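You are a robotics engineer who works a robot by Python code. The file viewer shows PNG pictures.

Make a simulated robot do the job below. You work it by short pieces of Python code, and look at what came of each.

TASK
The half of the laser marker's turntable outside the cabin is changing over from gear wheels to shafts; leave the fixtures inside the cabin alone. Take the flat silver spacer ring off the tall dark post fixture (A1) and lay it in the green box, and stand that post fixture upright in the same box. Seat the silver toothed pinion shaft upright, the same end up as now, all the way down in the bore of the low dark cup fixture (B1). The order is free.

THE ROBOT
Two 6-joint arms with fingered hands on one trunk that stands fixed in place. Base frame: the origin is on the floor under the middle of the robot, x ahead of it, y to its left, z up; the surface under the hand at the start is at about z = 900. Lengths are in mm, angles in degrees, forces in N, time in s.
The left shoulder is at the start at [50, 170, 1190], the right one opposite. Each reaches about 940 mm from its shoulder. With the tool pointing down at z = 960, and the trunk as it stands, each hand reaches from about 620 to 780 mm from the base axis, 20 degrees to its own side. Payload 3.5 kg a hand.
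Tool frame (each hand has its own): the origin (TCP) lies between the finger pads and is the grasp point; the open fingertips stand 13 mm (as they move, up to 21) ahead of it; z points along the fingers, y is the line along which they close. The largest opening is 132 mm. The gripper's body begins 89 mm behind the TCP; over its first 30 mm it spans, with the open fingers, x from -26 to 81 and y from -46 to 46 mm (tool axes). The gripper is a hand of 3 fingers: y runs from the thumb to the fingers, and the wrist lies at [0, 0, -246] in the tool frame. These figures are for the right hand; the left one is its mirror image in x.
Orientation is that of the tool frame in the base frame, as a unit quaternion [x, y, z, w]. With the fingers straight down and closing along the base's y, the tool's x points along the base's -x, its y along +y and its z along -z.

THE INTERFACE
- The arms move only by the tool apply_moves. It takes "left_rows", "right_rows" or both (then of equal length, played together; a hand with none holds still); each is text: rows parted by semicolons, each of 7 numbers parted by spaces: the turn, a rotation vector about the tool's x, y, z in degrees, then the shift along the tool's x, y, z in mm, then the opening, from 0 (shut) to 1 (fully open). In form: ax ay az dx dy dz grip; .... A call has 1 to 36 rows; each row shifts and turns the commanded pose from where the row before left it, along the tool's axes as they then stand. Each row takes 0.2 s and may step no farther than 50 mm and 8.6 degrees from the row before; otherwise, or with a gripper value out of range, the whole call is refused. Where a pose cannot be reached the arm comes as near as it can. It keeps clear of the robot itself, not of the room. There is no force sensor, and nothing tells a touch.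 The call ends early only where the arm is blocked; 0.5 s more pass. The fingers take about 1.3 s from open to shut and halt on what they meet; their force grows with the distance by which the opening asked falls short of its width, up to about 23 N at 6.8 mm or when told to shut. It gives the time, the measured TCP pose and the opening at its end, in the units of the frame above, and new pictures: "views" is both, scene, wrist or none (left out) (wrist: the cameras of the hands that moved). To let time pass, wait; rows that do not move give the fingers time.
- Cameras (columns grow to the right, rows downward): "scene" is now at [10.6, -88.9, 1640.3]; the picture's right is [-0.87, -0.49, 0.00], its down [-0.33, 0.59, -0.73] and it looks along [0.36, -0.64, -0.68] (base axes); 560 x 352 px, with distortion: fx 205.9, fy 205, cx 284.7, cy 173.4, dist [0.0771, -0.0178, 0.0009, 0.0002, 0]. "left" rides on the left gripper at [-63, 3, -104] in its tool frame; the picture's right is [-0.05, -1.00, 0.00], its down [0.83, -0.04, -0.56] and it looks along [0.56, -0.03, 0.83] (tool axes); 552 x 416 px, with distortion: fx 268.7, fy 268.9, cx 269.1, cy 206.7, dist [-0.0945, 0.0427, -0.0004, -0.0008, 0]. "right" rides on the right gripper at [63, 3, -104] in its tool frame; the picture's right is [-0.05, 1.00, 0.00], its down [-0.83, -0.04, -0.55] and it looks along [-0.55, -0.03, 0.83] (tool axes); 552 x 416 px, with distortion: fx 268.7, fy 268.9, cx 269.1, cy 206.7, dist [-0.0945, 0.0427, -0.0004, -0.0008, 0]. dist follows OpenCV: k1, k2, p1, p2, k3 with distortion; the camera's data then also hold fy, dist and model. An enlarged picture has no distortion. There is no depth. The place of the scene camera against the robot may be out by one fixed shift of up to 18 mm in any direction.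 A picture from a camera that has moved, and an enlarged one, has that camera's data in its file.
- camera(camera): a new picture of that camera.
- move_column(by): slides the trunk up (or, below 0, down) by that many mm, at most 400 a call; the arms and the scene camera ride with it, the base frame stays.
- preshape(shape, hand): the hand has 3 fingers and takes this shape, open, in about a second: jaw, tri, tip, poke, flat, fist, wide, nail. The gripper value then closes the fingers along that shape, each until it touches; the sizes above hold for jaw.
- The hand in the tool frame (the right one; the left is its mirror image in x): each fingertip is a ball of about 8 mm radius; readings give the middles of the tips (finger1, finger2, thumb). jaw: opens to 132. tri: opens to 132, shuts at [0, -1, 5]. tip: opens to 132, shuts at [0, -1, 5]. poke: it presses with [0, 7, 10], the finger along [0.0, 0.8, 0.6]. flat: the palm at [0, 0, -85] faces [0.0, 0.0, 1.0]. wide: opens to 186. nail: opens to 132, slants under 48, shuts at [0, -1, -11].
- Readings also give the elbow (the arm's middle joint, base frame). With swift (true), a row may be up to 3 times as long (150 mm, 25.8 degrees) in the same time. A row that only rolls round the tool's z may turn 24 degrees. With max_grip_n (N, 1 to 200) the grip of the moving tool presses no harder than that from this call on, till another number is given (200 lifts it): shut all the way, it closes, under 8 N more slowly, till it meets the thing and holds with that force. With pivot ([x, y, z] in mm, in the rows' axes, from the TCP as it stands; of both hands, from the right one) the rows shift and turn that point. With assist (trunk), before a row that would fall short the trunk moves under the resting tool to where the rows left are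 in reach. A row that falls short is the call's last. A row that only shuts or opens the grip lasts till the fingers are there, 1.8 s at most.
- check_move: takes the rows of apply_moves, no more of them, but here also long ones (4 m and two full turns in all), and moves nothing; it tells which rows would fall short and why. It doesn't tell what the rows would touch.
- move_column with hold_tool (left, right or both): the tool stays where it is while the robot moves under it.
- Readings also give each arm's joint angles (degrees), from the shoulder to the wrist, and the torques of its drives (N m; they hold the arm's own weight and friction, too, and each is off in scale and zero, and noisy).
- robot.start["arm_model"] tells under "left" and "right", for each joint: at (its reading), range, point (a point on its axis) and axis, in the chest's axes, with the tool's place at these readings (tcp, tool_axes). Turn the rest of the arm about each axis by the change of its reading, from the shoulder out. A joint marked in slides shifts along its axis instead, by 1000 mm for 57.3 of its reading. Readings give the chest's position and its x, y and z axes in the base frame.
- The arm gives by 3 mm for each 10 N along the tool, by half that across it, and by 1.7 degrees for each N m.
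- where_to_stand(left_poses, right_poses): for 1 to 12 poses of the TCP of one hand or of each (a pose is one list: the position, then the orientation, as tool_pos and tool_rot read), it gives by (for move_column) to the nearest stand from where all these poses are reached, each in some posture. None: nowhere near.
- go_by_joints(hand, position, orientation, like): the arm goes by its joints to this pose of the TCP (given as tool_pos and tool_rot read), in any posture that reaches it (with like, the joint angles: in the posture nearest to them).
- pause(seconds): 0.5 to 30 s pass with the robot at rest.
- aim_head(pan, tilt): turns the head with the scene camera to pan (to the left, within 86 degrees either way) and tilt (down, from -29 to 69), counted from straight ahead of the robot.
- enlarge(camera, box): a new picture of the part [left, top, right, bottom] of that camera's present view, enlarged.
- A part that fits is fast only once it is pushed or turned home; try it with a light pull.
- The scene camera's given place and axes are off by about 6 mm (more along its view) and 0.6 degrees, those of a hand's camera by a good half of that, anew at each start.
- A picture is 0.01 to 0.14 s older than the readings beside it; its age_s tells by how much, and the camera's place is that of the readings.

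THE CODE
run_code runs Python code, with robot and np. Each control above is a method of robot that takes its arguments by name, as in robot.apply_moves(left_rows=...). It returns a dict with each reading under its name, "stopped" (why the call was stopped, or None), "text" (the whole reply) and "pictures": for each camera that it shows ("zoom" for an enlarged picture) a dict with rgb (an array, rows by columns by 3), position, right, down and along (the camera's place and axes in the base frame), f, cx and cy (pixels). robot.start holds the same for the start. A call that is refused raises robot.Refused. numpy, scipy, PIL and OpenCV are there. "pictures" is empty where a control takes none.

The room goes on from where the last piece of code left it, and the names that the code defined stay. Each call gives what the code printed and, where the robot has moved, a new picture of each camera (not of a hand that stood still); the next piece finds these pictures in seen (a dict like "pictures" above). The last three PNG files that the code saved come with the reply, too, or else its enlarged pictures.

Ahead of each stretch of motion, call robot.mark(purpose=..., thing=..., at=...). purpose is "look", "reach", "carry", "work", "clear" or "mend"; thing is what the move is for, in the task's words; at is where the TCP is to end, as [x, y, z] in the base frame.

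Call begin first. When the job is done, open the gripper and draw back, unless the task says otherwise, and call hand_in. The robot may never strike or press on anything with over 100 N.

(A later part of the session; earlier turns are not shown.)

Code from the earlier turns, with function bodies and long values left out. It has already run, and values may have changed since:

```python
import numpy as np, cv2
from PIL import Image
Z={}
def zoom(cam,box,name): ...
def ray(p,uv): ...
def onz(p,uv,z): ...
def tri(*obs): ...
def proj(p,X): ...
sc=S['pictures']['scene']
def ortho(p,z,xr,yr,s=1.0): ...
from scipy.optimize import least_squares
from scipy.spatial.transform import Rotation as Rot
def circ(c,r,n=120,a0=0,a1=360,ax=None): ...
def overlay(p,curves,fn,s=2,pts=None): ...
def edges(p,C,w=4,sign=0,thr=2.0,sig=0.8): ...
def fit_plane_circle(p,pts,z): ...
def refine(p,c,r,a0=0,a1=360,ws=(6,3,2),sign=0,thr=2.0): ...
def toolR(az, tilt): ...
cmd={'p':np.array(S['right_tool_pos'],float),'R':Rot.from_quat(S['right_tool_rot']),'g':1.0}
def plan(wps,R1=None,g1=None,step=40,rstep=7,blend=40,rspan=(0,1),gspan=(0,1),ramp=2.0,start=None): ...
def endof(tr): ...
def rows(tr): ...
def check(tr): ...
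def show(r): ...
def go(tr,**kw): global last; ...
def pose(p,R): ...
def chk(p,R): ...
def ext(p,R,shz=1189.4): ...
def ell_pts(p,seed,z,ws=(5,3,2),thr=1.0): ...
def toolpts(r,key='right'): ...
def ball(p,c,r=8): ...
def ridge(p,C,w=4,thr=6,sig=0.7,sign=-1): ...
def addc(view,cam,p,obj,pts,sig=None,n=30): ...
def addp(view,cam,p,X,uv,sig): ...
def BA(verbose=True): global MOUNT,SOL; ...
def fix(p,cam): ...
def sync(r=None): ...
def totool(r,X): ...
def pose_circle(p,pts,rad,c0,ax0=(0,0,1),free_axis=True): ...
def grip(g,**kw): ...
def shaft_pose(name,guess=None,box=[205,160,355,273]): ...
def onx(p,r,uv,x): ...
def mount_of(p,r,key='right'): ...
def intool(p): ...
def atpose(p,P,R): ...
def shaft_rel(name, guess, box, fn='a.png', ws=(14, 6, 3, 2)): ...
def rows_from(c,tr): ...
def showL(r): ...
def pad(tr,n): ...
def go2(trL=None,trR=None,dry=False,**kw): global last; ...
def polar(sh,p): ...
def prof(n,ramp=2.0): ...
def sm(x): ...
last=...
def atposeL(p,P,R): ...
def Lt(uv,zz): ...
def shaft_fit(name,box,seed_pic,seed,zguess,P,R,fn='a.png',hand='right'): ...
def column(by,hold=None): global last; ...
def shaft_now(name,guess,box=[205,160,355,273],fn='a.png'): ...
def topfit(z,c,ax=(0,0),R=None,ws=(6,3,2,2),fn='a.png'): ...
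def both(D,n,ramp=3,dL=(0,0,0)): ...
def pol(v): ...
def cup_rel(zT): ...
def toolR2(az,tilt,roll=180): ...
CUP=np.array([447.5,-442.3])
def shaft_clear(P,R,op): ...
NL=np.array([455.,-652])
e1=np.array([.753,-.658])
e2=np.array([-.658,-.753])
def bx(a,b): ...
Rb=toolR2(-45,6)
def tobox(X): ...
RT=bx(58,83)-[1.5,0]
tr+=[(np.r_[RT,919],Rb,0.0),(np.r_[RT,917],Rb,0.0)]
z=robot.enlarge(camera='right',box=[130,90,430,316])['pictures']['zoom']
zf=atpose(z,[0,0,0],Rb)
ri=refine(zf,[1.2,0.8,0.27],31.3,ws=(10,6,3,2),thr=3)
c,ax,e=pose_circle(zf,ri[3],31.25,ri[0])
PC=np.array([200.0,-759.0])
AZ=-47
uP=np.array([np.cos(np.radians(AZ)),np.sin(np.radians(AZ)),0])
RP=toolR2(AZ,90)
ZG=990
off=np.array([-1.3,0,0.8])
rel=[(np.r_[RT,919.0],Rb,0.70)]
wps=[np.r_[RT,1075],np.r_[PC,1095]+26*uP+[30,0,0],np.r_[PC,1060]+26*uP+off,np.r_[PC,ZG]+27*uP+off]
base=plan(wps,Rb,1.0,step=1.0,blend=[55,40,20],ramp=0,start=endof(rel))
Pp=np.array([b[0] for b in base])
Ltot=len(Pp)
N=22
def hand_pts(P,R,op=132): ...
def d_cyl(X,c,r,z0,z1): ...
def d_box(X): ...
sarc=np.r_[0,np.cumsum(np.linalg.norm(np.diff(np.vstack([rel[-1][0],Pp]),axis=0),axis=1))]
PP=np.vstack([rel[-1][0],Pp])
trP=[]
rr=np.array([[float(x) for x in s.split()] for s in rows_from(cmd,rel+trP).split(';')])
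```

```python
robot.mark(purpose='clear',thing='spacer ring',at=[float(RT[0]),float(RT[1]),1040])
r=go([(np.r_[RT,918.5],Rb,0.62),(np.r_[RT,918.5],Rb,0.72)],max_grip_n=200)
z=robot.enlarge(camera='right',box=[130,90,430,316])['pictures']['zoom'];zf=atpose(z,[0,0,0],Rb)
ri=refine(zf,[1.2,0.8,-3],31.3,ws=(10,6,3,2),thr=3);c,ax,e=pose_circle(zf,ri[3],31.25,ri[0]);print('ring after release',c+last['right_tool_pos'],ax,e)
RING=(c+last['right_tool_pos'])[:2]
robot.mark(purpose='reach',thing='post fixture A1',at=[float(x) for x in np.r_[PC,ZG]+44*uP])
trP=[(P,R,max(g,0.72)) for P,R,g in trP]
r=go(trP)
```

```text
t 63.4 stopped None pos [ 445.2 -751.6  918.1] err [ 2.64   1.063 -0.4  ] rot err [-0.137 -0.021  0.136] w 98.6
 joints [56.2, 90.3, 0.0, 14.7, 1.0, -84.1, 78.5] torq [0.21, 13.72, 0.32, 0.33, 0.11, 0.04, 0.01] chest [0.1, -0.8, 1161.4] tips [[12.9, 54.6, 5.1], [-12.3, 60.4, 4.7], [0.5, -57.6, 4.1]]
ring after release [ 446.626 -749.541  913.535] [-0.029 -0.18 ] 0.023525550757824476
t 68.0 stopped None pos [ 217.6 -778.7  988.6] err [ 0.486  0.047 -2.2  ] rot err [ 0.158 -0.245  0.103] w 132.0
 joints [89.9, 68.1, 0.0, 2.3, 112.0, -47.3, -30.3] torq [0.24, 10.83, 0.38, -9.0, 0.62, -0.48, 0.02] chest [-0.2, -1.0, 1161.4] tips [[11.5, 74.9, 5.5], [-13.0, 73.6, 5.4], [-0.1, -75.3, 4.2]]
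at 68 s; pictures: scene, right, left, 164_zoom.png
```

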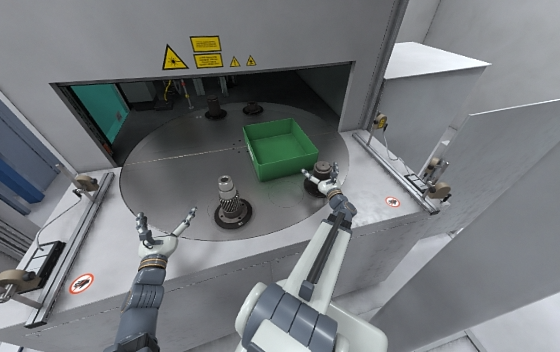

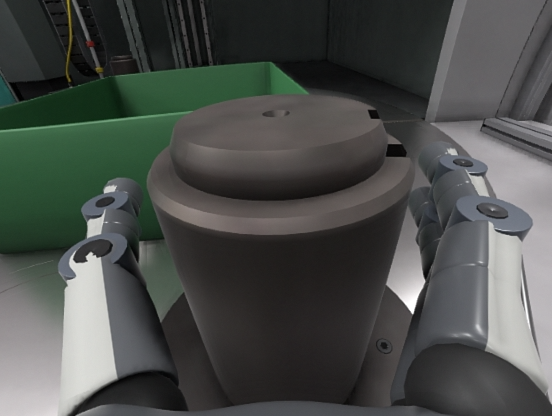

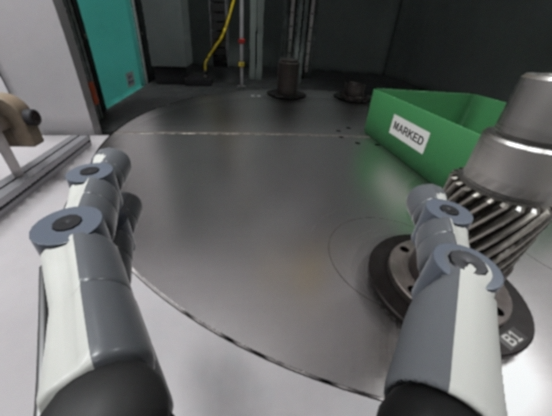

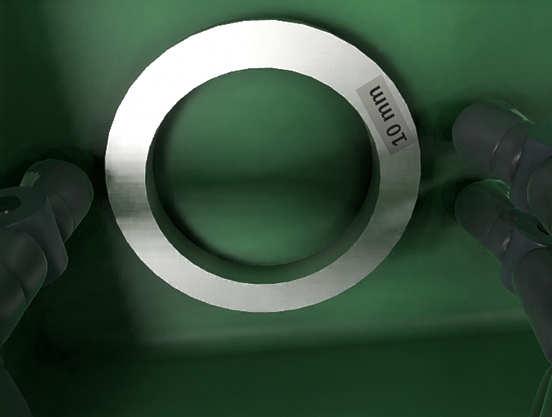

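```python
R7=seen['right'];rd7=last;P7=np.array([217.9,-778.7,989.3])
z=zoom('right',[120,70,440,311],'p0');zf=atpose(z,P7,RP)
overlay(zf,[circ([*PC,1033.5],28.8),circ([*PC,1023.5],37.3),circ([*PC,1021],39.3),circ([*PC,1033.5],3.9),circ([*PC,960],39.3)],'a.png')
z=zoom('scene',[285,145,375,240],'p0s');Image.fromarray(z['rgb']).resize((1120,700),Image.LANCZOS).save('b.png')
```

```text
p0 (417, 552, 3) {'position': array([ 145.7, -704.2, 1051.9]), 'right': array([-0.73 , -0.681, -0.056]), 'down': array([-0.344,  0.437, -0.831]), 'along': array([ 0.591, -0.587, -0.553]), 'f': 443.0, 'cx': 255.9, 'cy': 236.7, 'age_s': 0.03}
p0s (350, 560, 3) {'position': array([   9.7,  -89.2, 1612. ]), 'right': array([-0.872, -0.49 , -0.   ]), 'down': array([-0.333,  0.592, -0.734]), 'along': array([ 0.36 , -0.64 , -0.679]), 'f': 760.1, 'cx': 115.2, 'cy': 105.1, 'age_s': 0.029}
at 68 s; pictures: a.png, b.png
```

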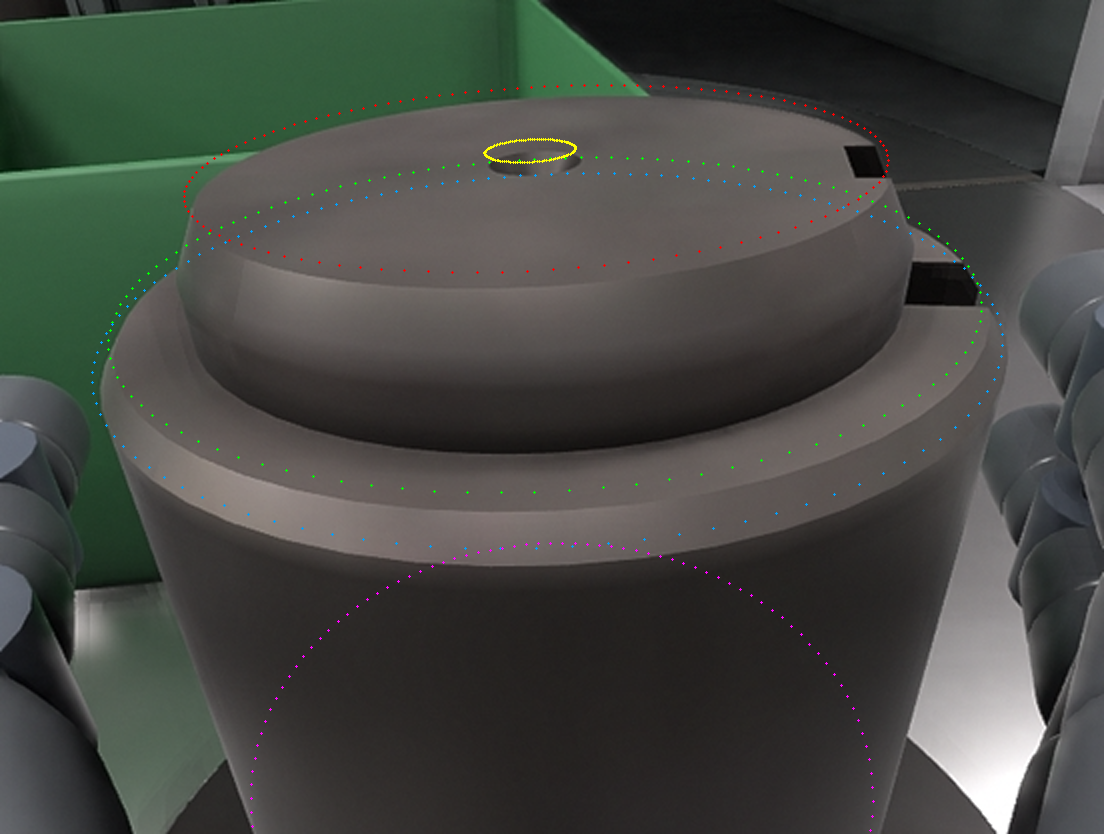

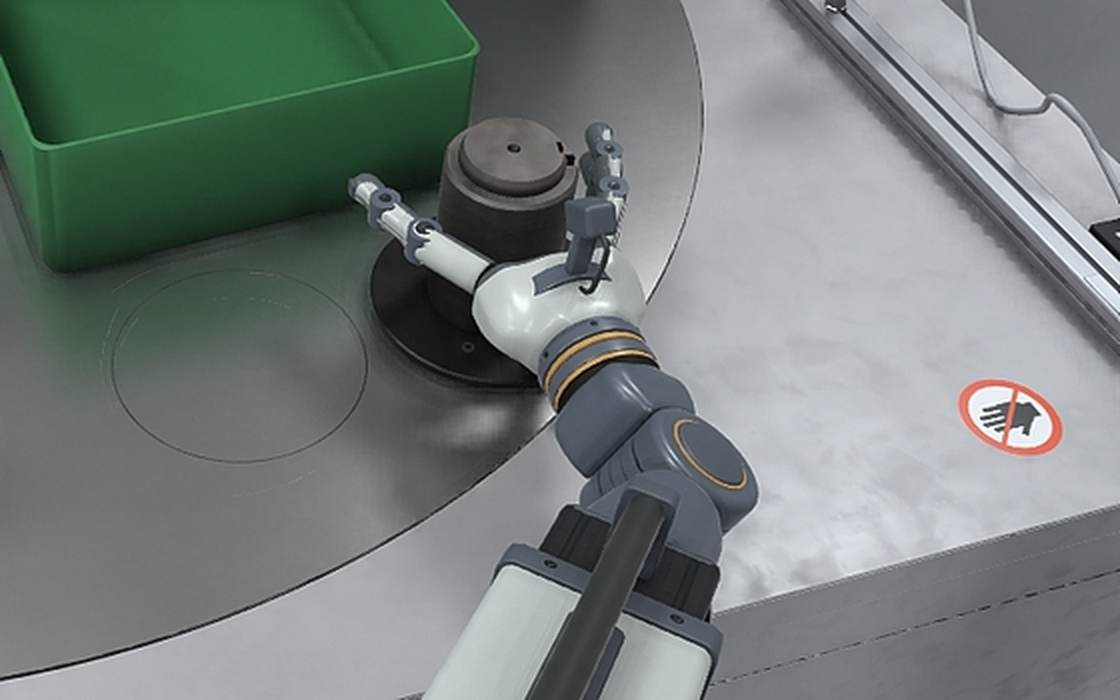

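```python
def multi_fit(zf,model,c,n=(0,0,1),ws=(12,8,4,2,2),fn=None,free_model=False):
    # model: list of (depth below top, radius, arc half-angle toward the camera)
    o=zf['position'];x=np.r_[c,np.array(n[:2])/n[2]];M=np.array([m[:2] for m in model],float)
    for w in ws:
        nn=np.r_[x[3:5],1];nn/=np.linalg.norm(nn);d=o-x[:3];a=np.degrees(np.arctan2(d[1],d[0]));sets=[]
        for (h,r),m in zip(M,model):
            pts=edges(zf,circ(x[:3]-h*nn,r,80,a-m[2],a+m[2],ax=nn),w,0,0.8);sets.append(np.array([ray(zf,q)[1] for q in pts]))
        def f(y):
            nn=np.r_[y[3:5],1];nn/=np.linalg.norm(nn);out=[];MM=M+(y[5:].reshape(-1,2) if free_model else 0)
            for rays,(h,r) in zip(sets,MM):
                cc=y[:3]-h*nn;t=((cc-o)@nn)/(rays@nn);W=o+rays*t[:,None]-cc;rho=np.linalg.norm(W,axis=1);u=W/rho[:,None]
                m_=np.cross(rays,np.cross(nn,u));m_/=np.linalg.norm(m_,axis=1)[:,None]
                out.append((rho-r)*np.abs((m_*u).sum(1)))
            if free_model: out.append(np.r_[y[5:]*0.02,y[5]*5,y[6]*5,y[3:5]*30])
            return np.concatenate(out)
        s=least_squares(f,np.r_[x[:5],np.zeros(M.size if free_model else 0)],loss='cauchy',f_scale=.08);x=s.x[:5]
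        if free_model: M=M+s.x[5:].reshape(-1,2)
    nn=np.r_[x[3:5],1];nn/=np.linalg.norm(nn)
    if fn: overlay(zf,[circ(x[:3]-h*nn,r,ax=nn) for h,r in M],fn)
    return x[:3],nn,np.median(np.abs(s.fun)),M
PM=[(0,28.5,179),(10,37.3,100),(12.3,39.2,75)]
zf=atpose(Z['p0'],[0,0,0],RP)
cp,npost,e,M=multi_fit(zf,PM,np.r_[PC,1032.4]-P7,free_model=True,fn='a.png',ws=(8,5,3,2,2));print(cp,npost,e,M,'tool',RP.inv().apply(cp))
PM=[(m[0],m[1],p_[2]) for m,p_ in zip(M,PM)]
ct=RP.inv().apply(cp)
if abs(ct[1])<2.5 and abs(ct[2]+26.6)<3:
    P=cmd['p']+RP.apply([0,ct[1],44+ct[2]]);P0=cmd['p'].copy()
    r=go([(P0+(P-P0)*0.3,RP,0.85),(P0+(P-P0)*0.75,RP,0.68),(P,RP,0.55),(P,RP,0.0),(P,RP,0.0),(P,RP,0.0)],max_grip_n=200)
    PB=[90,70,470,356]
    z=robot.enlarge(camera='right',box=PB)['pictures']['zoom'];Z['p1']=z
    cp1,np1,e,_=multi_fit(atpose(z,[0,0,0],RP),PM,RP.apply([ct[0],0,-44]),fn='b.png');print(RP.inv().apply(cp1),np.degrees(np1[:2]),e)
```

```text
[-18.833  20.151  43.375] [0.005 0.    1.   ] 0.004757724836972367 [[-0.    28.498]
 [10.006 37.178]
 [12.512 38.988]] tool [ 43.375   0.03  -27.581]
t 71.7 stopped None pos [ 229.9 -788.6  988.8] err [ 1.611  2.175 -2.   ] rot err [ 0.265 -0.204 -0.004] w 41.8
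 joints [88.5, 68.7, 0.0, 2.9, 112.2, -45.9, -30.0] torq [-0.09, 10.64, 0.2, -8.48, 0.68, -0.45, -0.01] chest [-0.2, -1.1, 1161.4] tips [[11.9, 24.7, 3.0], [-12.6, 25.5, 2.2], [-0.8, -25.2, 1.3]]
[ 42.932   0.327 -43.807] [0.158 0.098] 0.024036030965867945
at 72 s; pictures: scene, right, a.png, b.png
```

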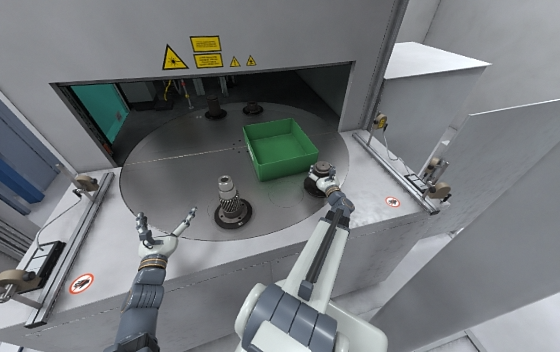

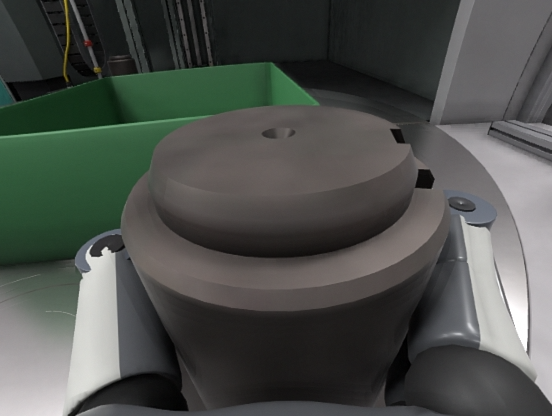

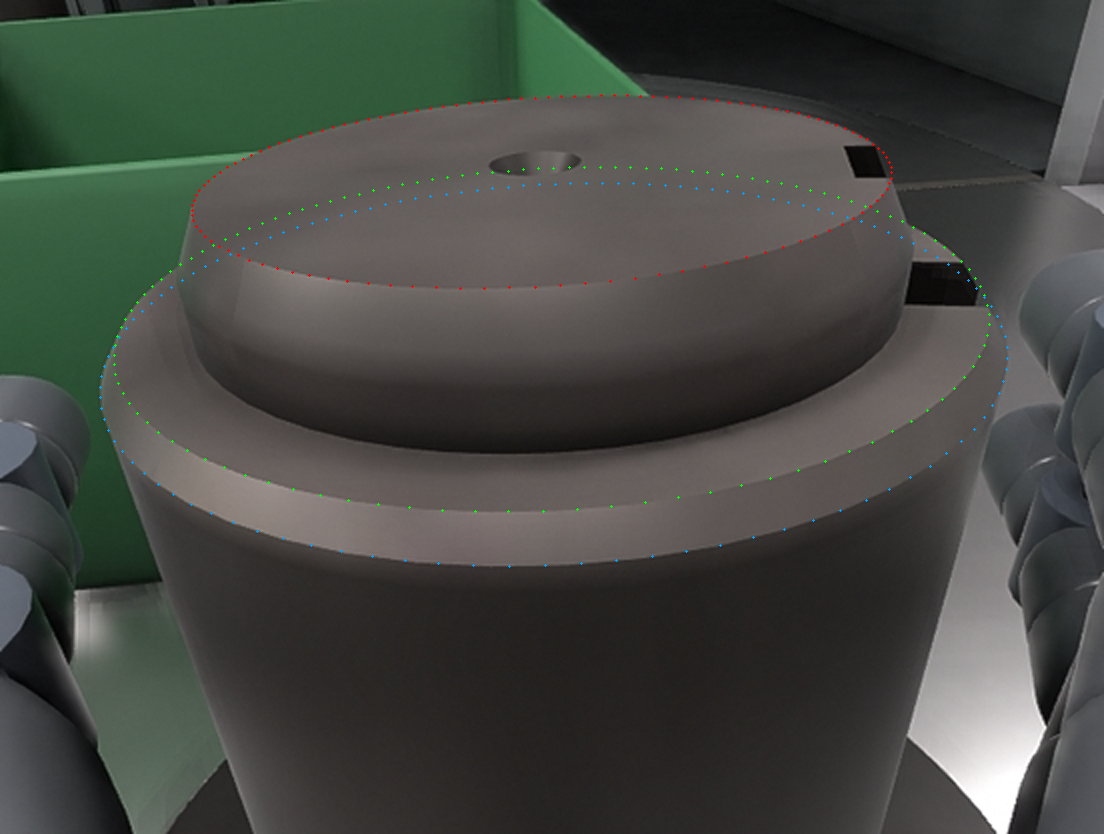

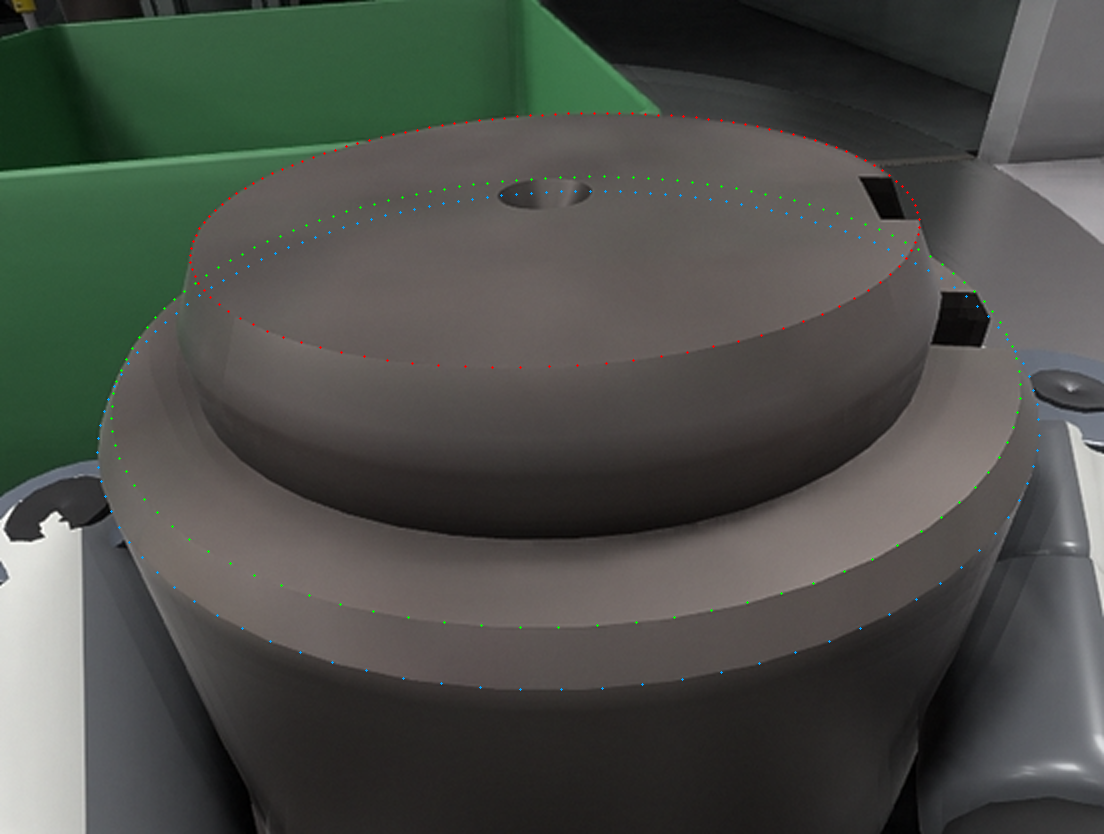

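```python
robot.mark(purpose='carry',thing='post fixture A1',at=[495,-945,995])
PG=cmd['p'].copy();tq0=np.array(last['right_joint torques'])
r=go([(PG+[0,0,h],RP,0.0) for h in (2,5,9,12)])
def post_now(name,cp,n,fn='a.png',ws=(16,10,6,3,2,2)):
    z=robot.enlarge(camera='right',box=PB)['pictures']['zoom'];Z[name]=z
    Q=Rot.from_quat(last['right_tool_rot'])
    c,n2,e,_=multi_fit(atpose(z,[0,0,0],Q),PM,Q.apply(cp),Q.apply(n),fn=fn,ws=ws)
    ct,nt=Q.inv().apply(c),Q.inv().apply(n2);W=c+last['right_tool_pos']
    print('top in tool',ct,'axis in tool',nt,'res',round(e,3),'| top',W,'lean',np.degrees(n2[:2]),'foot',W-132*n2);return ct,nt
ct1,nt1=post_now('p2',RP.inv().apply(cp1)-[2,0,0],RP.inv().apply(np1))
print('dtorque',np.array(last['right_joint torques'])-tq0)
```

```text
t 73.0 stopped None pos [ 228.9 -790.3 1001.8] err [ 0.611  0.475 -1.   ] rot err [-0.462 -0.86  -0.11 ] w 41.5
 joints [88.4, 69.7, 0.0, 2.7, 112.9, -45.8, -29.9] torq [-0.32, 22.11, 0.27, -14.28, 3.1, -2.32, -0.03] chest [0.6, -2.4, 1160.8] tips [[12.1, 24.0, 1.6], [-12.0, 24.0, 2.2], [-0.8, -25.2, 1.3]]
top in tool [ 42.262   0.219 -43.666] axis in tool [ 1.    -0.002  0.004] res 0.023 | top [ 198.392 -758.118 1043.35 ] lean [-0.592  0.37 ] foot [ 199.756 -758.971  911.36 ]
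dtorque [-0.23 11.47  0.07 -5.8   2.42 -1.87 -0.02]
at 73 s; pictures: scene, right, left, a.png
```

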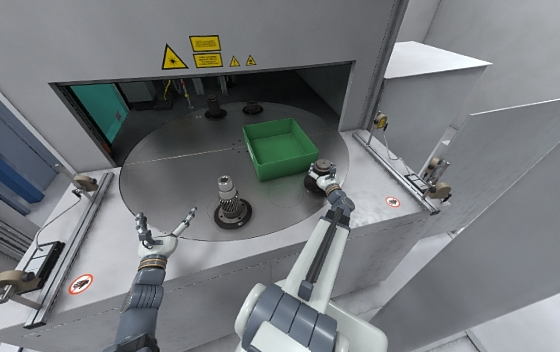

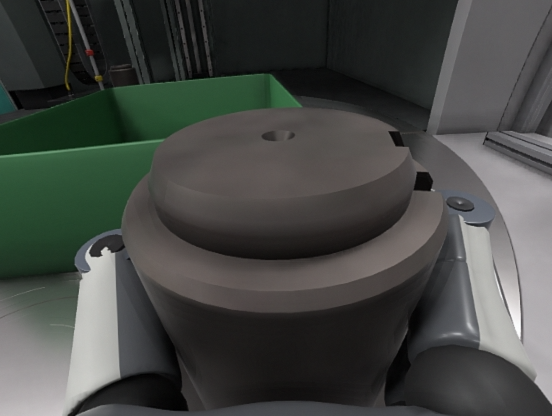

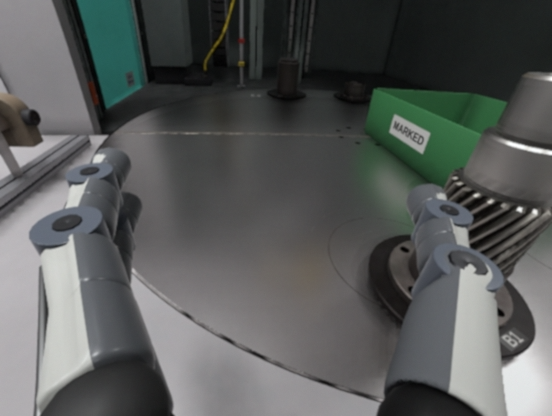

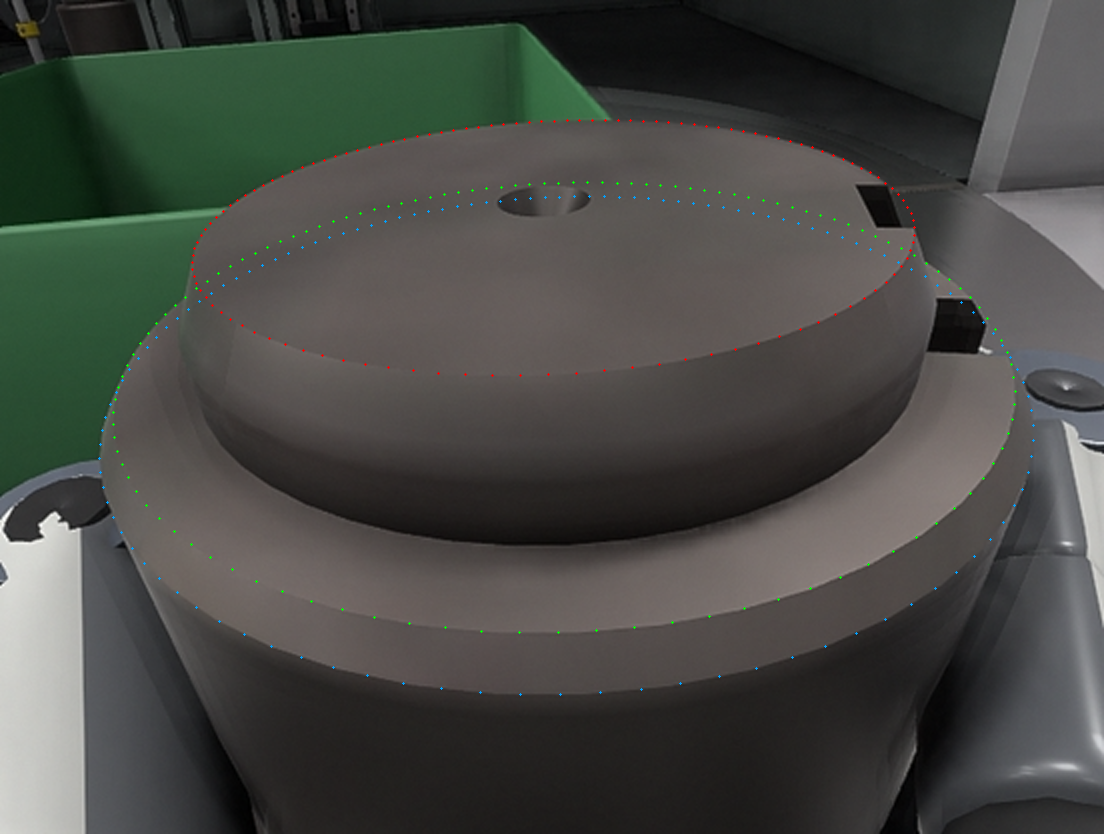

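```python
F=bx(180,162);AZ2=-55;u2=np.array([np.cos(np.radians(AZ2)),np.sin(np.radians(AZ2)),0]);RF=58;HG=89.7;FL=903.5
def A_of(beta):
    b=np.radians(beta);return np.r_[F,FL]+u2*(RF-RF*np.cos(b)+HG*np.sin(b))+np.array([0,0,RF*np.sin(b)+HG*np.cos(b)])
A0=cmd['p']-43.7*uP;At=A_of(14);print(F,A0,At)
st={'p':A0,'R':RP,'g':0}
wps=[np.r_[A0[:2],1128],np.r_[(At-14*u2)[:2],1128],At+[0,0,12]]
base=plan(wps,RP,0,step=1.0,blend=[45,50],ramp=0,start=st);PP=np.vstack([A0]+[b[0] for b in base])
sarc=np.r_[0,np.cumsum(np.linalg.norm(np.diff(PP,axis=0),axis=1))];Lt_=sarc[-1];print(Lt_)
trC=[]
for a in prof(29,4):
    s=a*Lt_;A=np.array([np.interp(s,sarc,PP[:,j]) for j in range(3)])
    az=AZ+(AZ2-AZ)*sm((s-150)/(Lt_-180));al=14.7*sm((s-(Lt_-290))/260)
    R=toolR2(az,90-al);trC.append((A+R.apply([0,0,43.7]),R,0.0))
def post_pts(P,R):
    n=R.apply([1,0,0]);A=P-R.apply([0,0,43.7]);f=A-HG*n
    return np.vstack([circ(f,RF,36,ax=n),circ(f+7*n,75,36,ax=n),circ(f+15*n,75,36,ax=n)])
def wall_d(X): return (X[:,0]-286)*-0.719+(X[:,1]+1278)*0.695
def report(tr,withpost=True,op=42):
    for P,R,g in tr:
        X,rad=hand_pts(P,R,op if g==0 else 132*g);Y=post_pts(P,R)
        print(P.round(0),[float(x) for x in ext(P,R,1161)],'hand-box',(d_box(X)-rad).min().round(0),*(('post-box',d_box(Y).min().round(0),'low',Y[:,2].min().round(0),'ring',d_cyl(Y,RING,42,900,914).min().round(0)) if withpost else ('hand-post',(d_cyl(X,F,39,900,1036)-rad).min().round(0))),'cabin',(wall_d(X)-rad).min().round(0),'top',(X[:,2]+rad).max().round(0))
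report(trC)
scf=fix(sc,'scene');o,d=ray(scf,(175,85));nw=np.array([-.719,.695,0]);print('cabin lintel',o+d*((np.array([286,-1278,0])-o)@nw)/(d@nw))
r=go2(None,trC,dry=True)
```

```text
[ 483.944 -892.426] [ 198.486 -758.815 1002.8  ] [ 497.379 -911.613 1004.567]
527.2625159830224
[ 228. -791. 1005.] [2.68, 70.5] hand-box 55.0 post-box 40.0 low 916.0 ring 132.0 cabin 366.0 top 1088.0
[ 228. -791. 1013.] [2.53, 71.5] hand-box 56.0 post-box 40.0 low 924.0 ring 132.0 cabin 366.0 top 1096.0
[ 228. -791. 1027.] [2.3, 73.0] hand-box 58.0 post-box 40.0 low 937.0 ring 135.0 cabin 366.0 top 1110.0
[ 228. -791. 1045.] [2.01, 75.2] hand-box 64.0 post-box 40.0 low 955.0 ring 140.0 cabin 366.0 top 1128.0
[ 228. -791. 1066.] [1.73, 77.8] hand-box 74.0 post-box 40.0 low 976.0 ring 149.0 cabin 366.0 top 1149.0
[ 228. -791. 1087.] [1.51, 80.5] hand-box 87.0 post-box 40.0 low 997.0 ring 159.0 cabin 365.0 top 1170.0
[ 233. -793. 1108.] [1.46, 83.1] hand-box 99.0 post-box 38.0 low 1018.0 ring 169.0 cabin 361.0 top 1191.0
[ 246. -799. 1123.] [1.77, 85.1] hand-box 105.0 post-box 37.0 low 1033.0 ring 170.0 cabin 347.0 top 1206.0
[ 264. -808. 1128.] [2.33, 85.9] hand-box 102.0 post-box 34.0 low 1038.0 ring 163.0 cabin 328.0 top 1211.0
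[ 283. -817. 1128.] [2.97, 86.0] hand-box 99.0 post-box 28.0 low 1038.0 ring 154.0 cabin 308.0 top 1211.0
[ 302. -827. 1128.] [3.63, 86.1] hand-box 98.0 post-box 28.0 low 1038.0 ring 146.0 cabin 288.0 top 1211.0
[ 320. -836. 1128.] [4.32, 86.2] hand-box 97.0 post-box 28.0 low 1038.0 ring 140.0 cabin 268.0 top 1211.0
[ 339. -845. 1128.] [5.04, 86.3] hand-box 96.0 post-box 28.0 low 1038.0 ring 134.0 cabin 247.0 top 1211.0
[ 358. -855. 1128.] [5.77, 86.4] hand-box 96.0 post-box 28.0 low 1038.0 ring 130.0 cabin 227.0 top 1211.0
[ 376. -865. 1127.] [6.54, 86.8] hand-box 94.0 post-box 29.0 low 1037.0 ring 127.0 cabin 207.0 top 1212.0
[ 395. -874. 1127.] [7.33, 87.2] hand-box 93.0 post-box 30.0 low 1036.0 ring 126.0 cabin 186.0 top 1213.0
[ 413. -884. 1126.] [8.16, 87.8] hand-box 92.0 post-box 37.0 low 1035.0 ring 126.0 cabin 166.0 top 1214.0
[ 432. -893. 1124.] [9.04, 88.4] hand-box 94.0 post-box 46.0 low 1034.0 ring 127.0 cabin 146.0 top 1216.0
[ 450. -903. 1123.] [9.95, 89.1] hand-box 99.0 post-box 50.0 low 1032.0 ring 129.0 cabin 126.0 top 1218.0
[ 469. -912. 1122.] [10.91, 89.7] hand-box 105.0 post-box 54.0 low 1031.0 ring 131.0 cabin 106.0 top 1219.0
[ 487. -921. 1118.] [11.91, 90.0] hand-box 110.0 post-box 58.0 low 1027.0 ring 133.0 cabin 86.0 top 1218.0
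[ 503. -930. 1108.] [12.84, 89.7] hand-box 106.0 post-box 58.0 low 1017.0 ring 129.0 cabin 68.0 top 1210.0
[ 513. -936. 1090.] [13.51, 88.6] hand-box 93.0 post-box 57.0 low 999.0 ring 117.0 cabin 56.0 top 1195.0
[ 517. -940. 1069.] [13.88, 87.2] hand-box 77.0 post-box 57.0 low 978.0 ring 101.0 cabin 51.0 top 1175.0
[ 519. -942. 1047.] [14.12, 85.6] hand-box 58.0 post-box 56.0 low 957.0 ring 84.0 cabin 48.0 top 1155.0
[ 520. -944. 1029.] [14.35, 84.0] hand-box 41.0 post-box 56.0 low 939.0 ring 71.0 cabin 46.0 top 1136.0
[ 521. -945. 1016.] [14.53, 83.0] hand-box 28.0 post-box 55.0 low 926.0 ring 61.0 cabin 44.0 top 1123.0
[ 521. -946. 1008.] [14.64, 82.3] hand-box 21.0 post-box 55.0 low 918.0 ring 55.0 cabin 43.0 top 1115.0
[ 522. -946. 1005.] [14.68, 82.1] hand-box 18.0 post-box 55.0 low 915.0 ring 53.0 cabin 43.0 top 1113.0
cabin lintel [ 871.504 -672.277 1294.262]
29 rows: every row is in reach
right fingertips at the last pose, as now bent (base frame): [[507.0, -963.0, 1016.0], [504.0, -958.0, 993.0], [545.0, -933.0, 1004.0]]
at 73 s; pictures: scene
```

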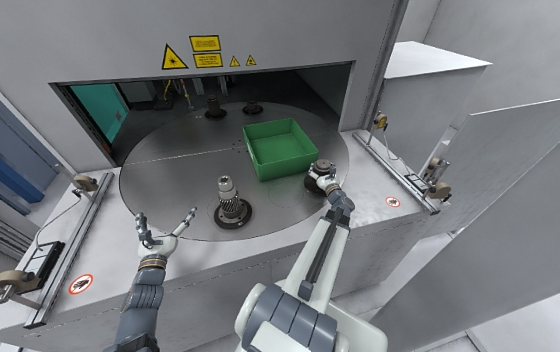

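```python
BETA=16;At=A_of(BETA)
wps=[np.r_[A0[:2],1128],np.r_[(At-14*u2)[:2],1128],At+[0,0,12]]
base=plan(wps,RP,0,step=1.0,blend=[45,50],ramp=0,start=st);PP=np.vstack([A0]+[b[0] for b in base])
sarc=np.r_[0,np.cumsum(np.linalg.norm(np.diff(PP,axis=0),axis=1))];Lt_=sarc[-1]
trC=[]
for a in prof(28,4):
    s=a*Lt_;A=np.array([np.interp(s,sarc,PP[:,j]) for j in range(3)])
    az=AZ+(AZ2-AZ)*sm((s-150)/(Lt_-180));al=(BETA+0.7)*sm((s-(Lt_-290))/260)
    R=toolR2(az,90-al);trC.append((A+R.apply([0,0,43.7]),R,0.0))
report(trC[-3:])
r=go2(None,trC,dry=True)
if 'every row' in r['text']:
    robot.mark(purpose='carry',thing='post fixture A1',at=[float(x) for x in trC[-1][0]-[0,0,12]])
    r=go(trC)
    ct2,nt2=post_now('p3',ct1,nt1)
```

```text
[ 523. -948. 1016.] [14.78, 83.7] hand-box 38.0 post-box 55.0 low 926.0 ring 66.0 cabin 41.0 top 1129.0
[ 523. -949. 1008.] [14.89, 83.0] hand-box 30.0 post-box 55.0 low 918.0 ring 59.0 cabin 40.0 top 1121.0
[ 523. -949. 1005.] [14.93, 82.8] hand-box 27.0 post-box 55.0 low 915.0 ring 58.0 cabin 40.0 top 1118.0
28 rows: every row is in reach
right fingertips at the last pose, as now bent (base frame): [[509.0, -967.0, 1015.0], [505.0, -961.0, 992.0], [547.0, -936.0, 1004.0]]
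t 79.9 stopped None pos [ 527.3 -949.9 1004.3] err [ 3.878 -1.093 -0.854] rot err [ 0.056  0.152 -0.24 ] w 41.0
 joints [59.7, 83.1, 0.0, 14.8, 23.2, -10.7, 65.8] torq [0.13, 34.75, 0.34, -5.26, 0.47, 4.28, -0.11] chest [0.7, -3.6, 1162.1] tips [[12.1, 24.0, 1.6], [-12.0, 24.0, 2.2], [-0.8, -25.2, 1.3]]
top in tool [ 41.481  -0.728 -42.896] axis in tool [ 0.999 -0.023 -0.03 ] res 0.053 | top [ 511.406 -925.574 1056.424] lean [  9.662 -11.455] foot [ 489.146 -899.184  929.019]
at 80 s; pictures: scene, right, left, a.png
```

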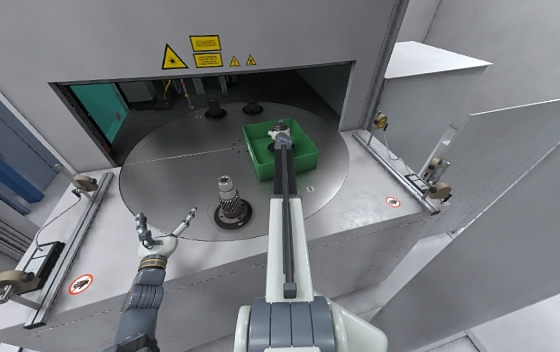

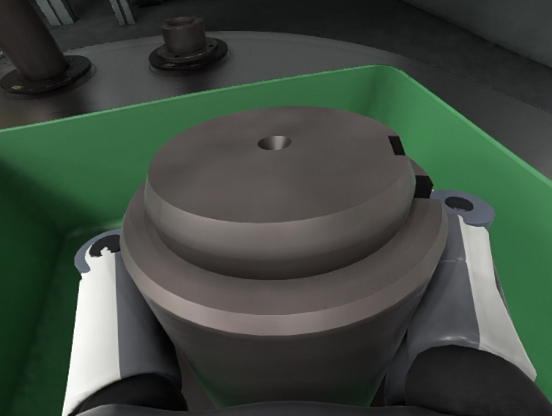

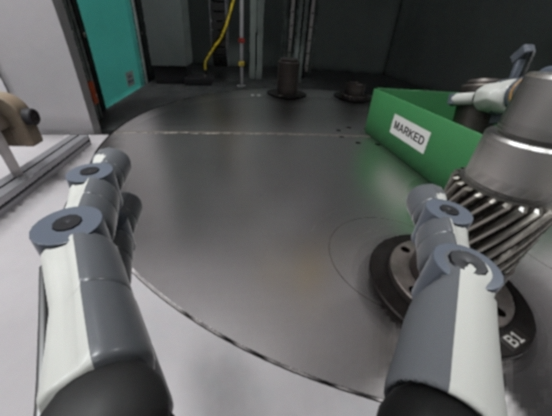

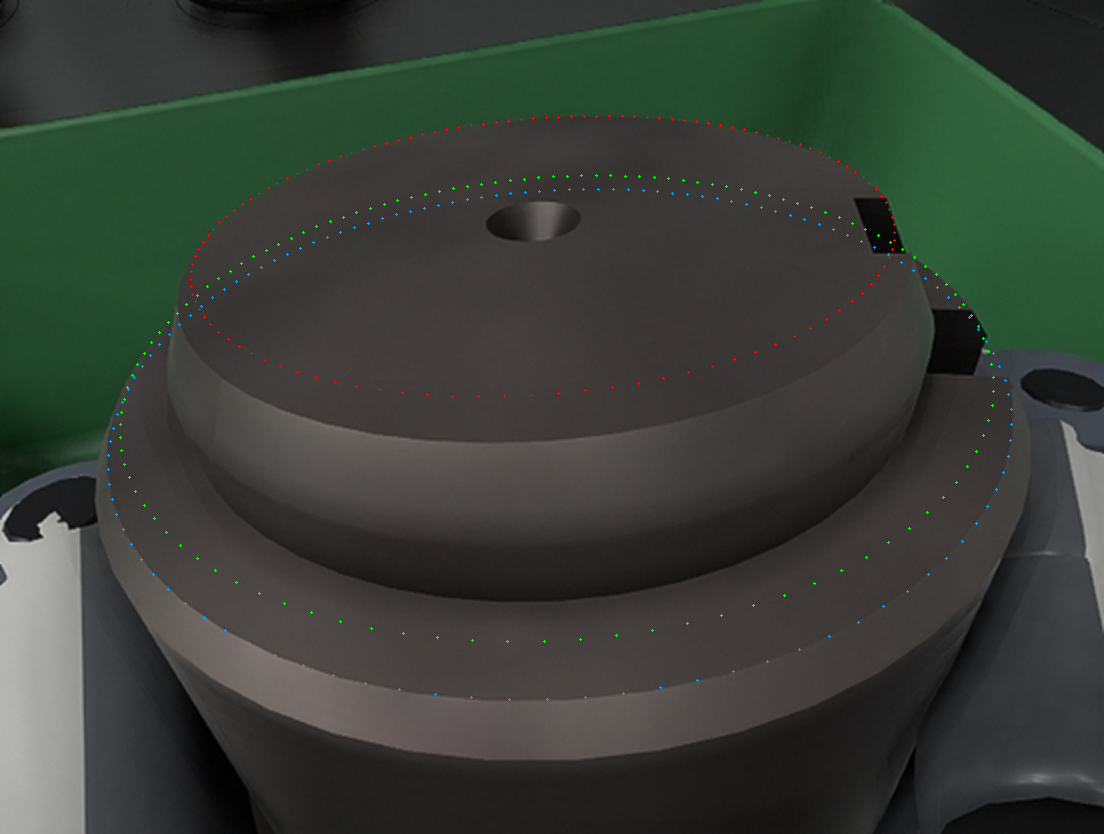

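```python
def post_seed(name,seeds,fn='a.png'):
    Q=Rot.from_quat(last['right_tool_rot']);zf=atpose(Z[name],[0,0,0],Q);o=zf['position']
    sets=[np.array([ray(zf,np.array(q)/2)[1] for q in s]) for s in seeds]
    def f(y):
        nn=np.r_[y[3:5],1];nn/=np.linalg.norm(nn);out=[]
        for rays,(h,r,_) in zip(sets,PM):
            cc=y[:3]-h*nn;t=((cc-o)@nn)/(rays@nn);out.append(np.linalg.norm(o+rays*t[:,None]-cc,axis=1)-r)
        return np.concatenate(out)
    n=Q.apply([1,0,-0.1]);s=least_squares(f,np.r_[Q.apply([41,0,-47]),n[:2]/n[2]]);n=np.r_[s.x[3:],1]
    c,n2,e,_=multi_fit(zf,PM,s.x[:3],n,fn=fn,ws=(5,3,2,2));W=c+last['right_tool_pos'];ft=W-132*n2
    print('top in tool',Q.inv().apply(c),'axis in tool',Q.inv().apply(n2),'res',round(e,3),'| top',W,'lean',np.degrees(np.arccos(n2[2])),'toward',np.degrees(np.arctan2(n2[1],n2[0])),'foot',ft,'low',ft[2]-RF*np.hypot(*n2[:2]))
    return Q.inv().apply(c),Q.inv().apply(n2)
ct2,nt2=post_seed('p3',[[(178,312),(590,115),(905,258),(490,442),(300,410),(760,385),(300,165),(800,148)],[(530,699),(300,665),(800,648),(150,570)],[(530,760),(300,725),(800,700)]])
print(last['right_joint torques'])
```

```text
top in tool [ 41.432  -0.716 -46.015] axis in tool [ 0.998 -0.024 -0.06 ] res 0.024 | top [ 509.688 -923.116 1057.281] lean 13.471585381570558 toward -48.929612282541065 foot [ 489.485 -899.932  928.913] low 915.4006691965064
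[0.13, 34.75, 0.34, -5.26, 0.47, 4.28, -0.11]
at 80 s; pictures: a.png
```

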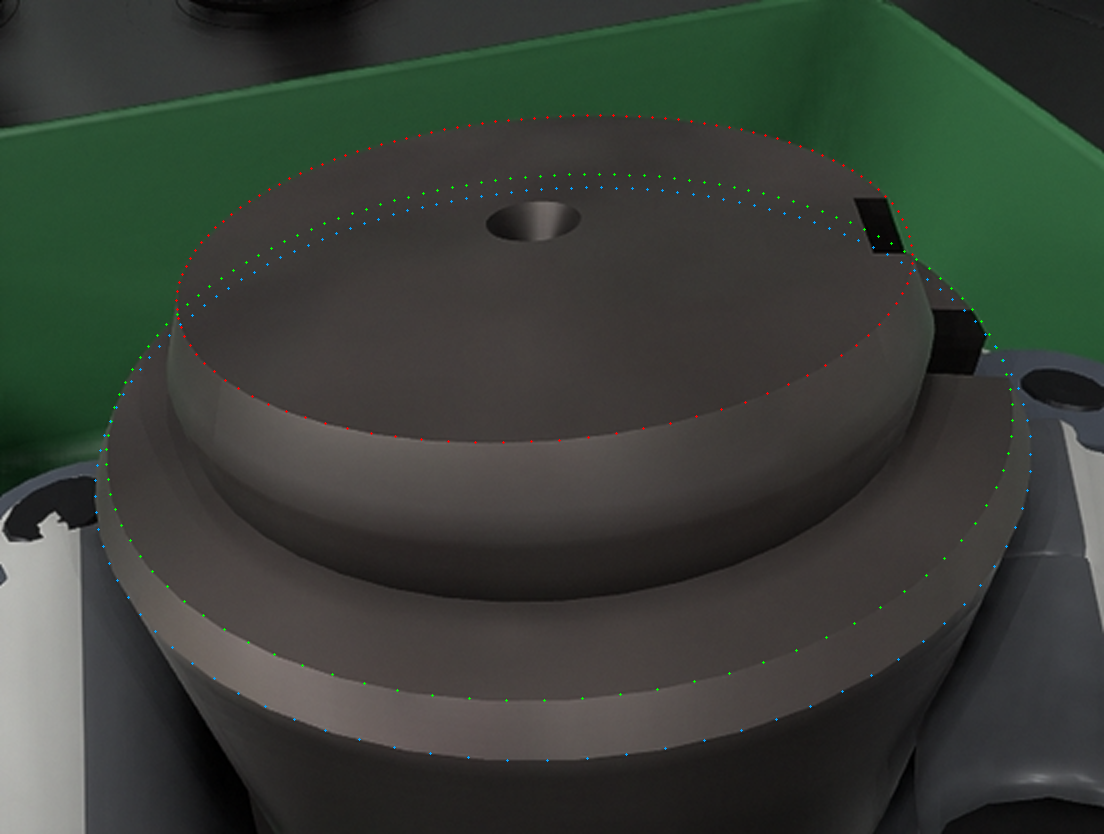

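```python
Rc=cmd['R'];P=cmd['p'].copy()
r=go([(P+[0,0,-h],Rc,0.0) for h in (4,8,11,13)])
Ac=cmd['p']-Rc.apply([0,0,43.7]);u3=np.array([np.cos(np.radians(-50)),np.sin(np.radians(-50)),0])
trS=[(cmd['p'].copy(),Rc,0.0)]
for a in prof(6,1.5):
    R=toolR2(AZ2,90-(16.7+2.5*a));A=Ac-u3*25*a+[0,0,-4*a];trS.append((A+R.apply([0,0,43.7]),R,0.0))
report(trS[-1:])
r=go(trS,max_grip_n=10)
z=robot.enlarge(camera='right',box=PB)['pictures']['zoom'];Z['p4']=z
Image.fromarray(z['rgb']).resize((1104,834),Image.LANCZOS).save('a.png')
```

```text
t 80.9 stopped None pos [ 524.9 -948.3  993.4] err [1.478 0.507 1.246] rot err [ 0.056  0.152 -0.24 ] w 41.0
 joints [59.7, 82.1, 0.0, 14.9, 25.4, -9.8, 63.6] torq [0.15, 31.95, 0.34, -5.21, 0.36, 3.79, -0.11] chest [0.5, -3.3, 1162.2] tips [[12.1, 24.0, 1.6], [-12.0, 24.0, 2.2], [-0.8, -25.2, 1.3]]
[ 507. -929.  986.] [13.76, 81.8] hand-box 15.0 post-box 60.0 low 897.0 ring 32.0 cabin 65.0 top 1109.0
t 82.7 stopped None pos [ 509.2 -930.8  990.2] err [ 2.184 -1.626  3.859] rot err [ 0.95  -0.379 -0.409] w 45.3
 joints [60.2, 82.6, 0.0, 13.8, 21.4, -13.2, 68.4] torq [1.6, 18.36, 0.23, -7.69, -0.6, 0.91, -0.54] chest [0.4, -2.3, 1159.5] tips [[11.8, 31.2, 3.6], [-11.5, 28.2, 3.6], [-0.5, -29.5, 3.9]]
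at 83 s; pictures: scene, right, a.png
```

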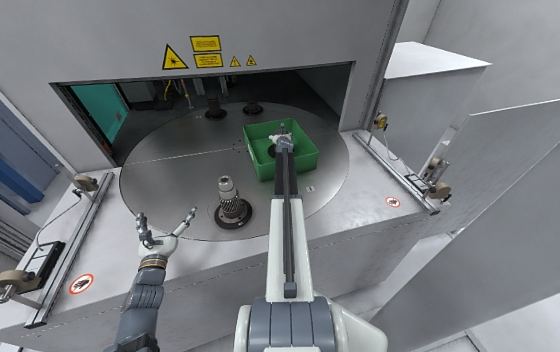

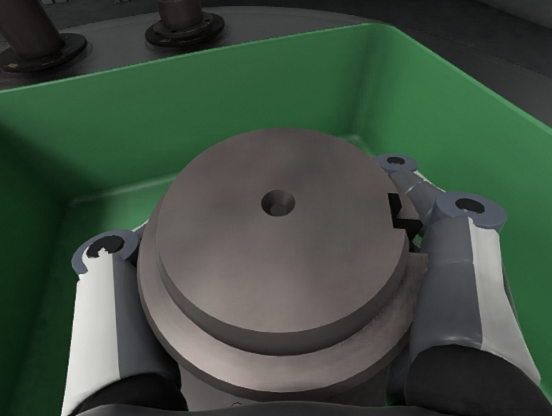

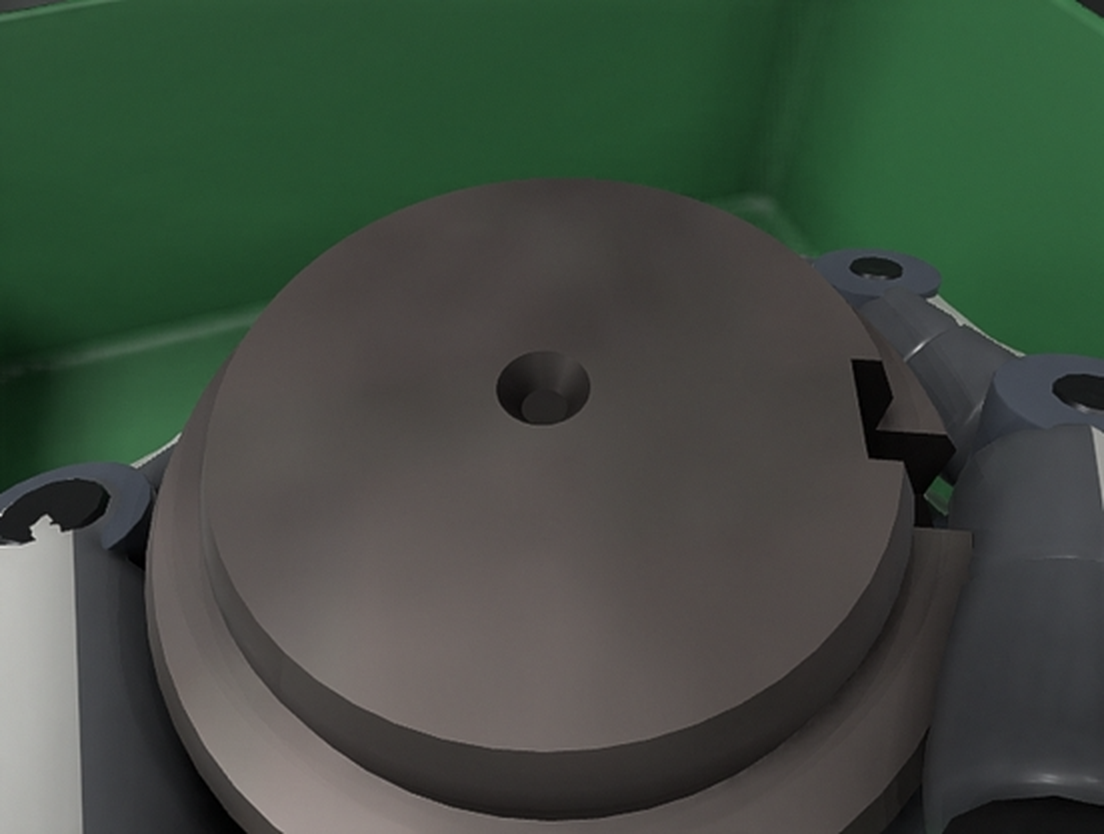

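```python
PM0=PM;PM=[(PM0[0][0],PM0[0][1],179),(PM0[1][0],PM0[1][1],60),(PM0[2][0],PM0[2][1],60)]
Q=Rot.from_quat(last['right_tool_rot']);zf=atpose(Z['p4'],[0,0,0],Q)
seeds=np.array([(205,470),(570,179),(545,751),(300,665),(800,655),(330,255),(790,250),(885,540)])/2
c,ax,e=pose_circle(zf,seeds,28.5,Q.apply([30,0,-52]));n=np.r_[np.radians(ax),1];print(c,ax,e)
for w in (5,3,2):
    pts=edges(zf,circ(c,28.5,ax=n),w,0,0.8);c,ax,e=pose_circle(zf,pts,28.5,c);n=np.r_[np.radians(ax),1]
print('top',c+last['right_tool_pos'],'lean',ax,e,'tool',Q.inv().apply(c))
overlay(zf,[circ(c-h*n/np.linalg.norm(n),r_,ax=n) for h,r_,_ in PM],'a.png')
POST=(c+last['right_tool_pos'])[:2]
z=zoom('scene',[235,105,335,195],'boxS');Image.fromarray(z['rgb']).resize((1120,700),Image.LANCZOS).save('b.png')
```

```text
[-22.393  32.63   44.812] [1.128 0.474] 0.08753721517438251
top [ 486.559 -898.203 1035.5  ] lean [-0.086 -0.137] 0.00926138871459159 tool [ 29.208  -0.539 -52.668]
boxS (350, 560, 3) {'position': array([  11.1,  -90.5, 1612. ]), 'right': array([-0.872, -0.49 ,  0.   ]), 'down': array([-0.333,  0.593, -0.733]), 'along': array([ 0.359, -0.639, -0.68 ]), 'f': 802.4, 'cx': 278.9, 'cy': 265.6, 'age_s': 0.05}
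at 83 s; pictures: a.png, b.png
```

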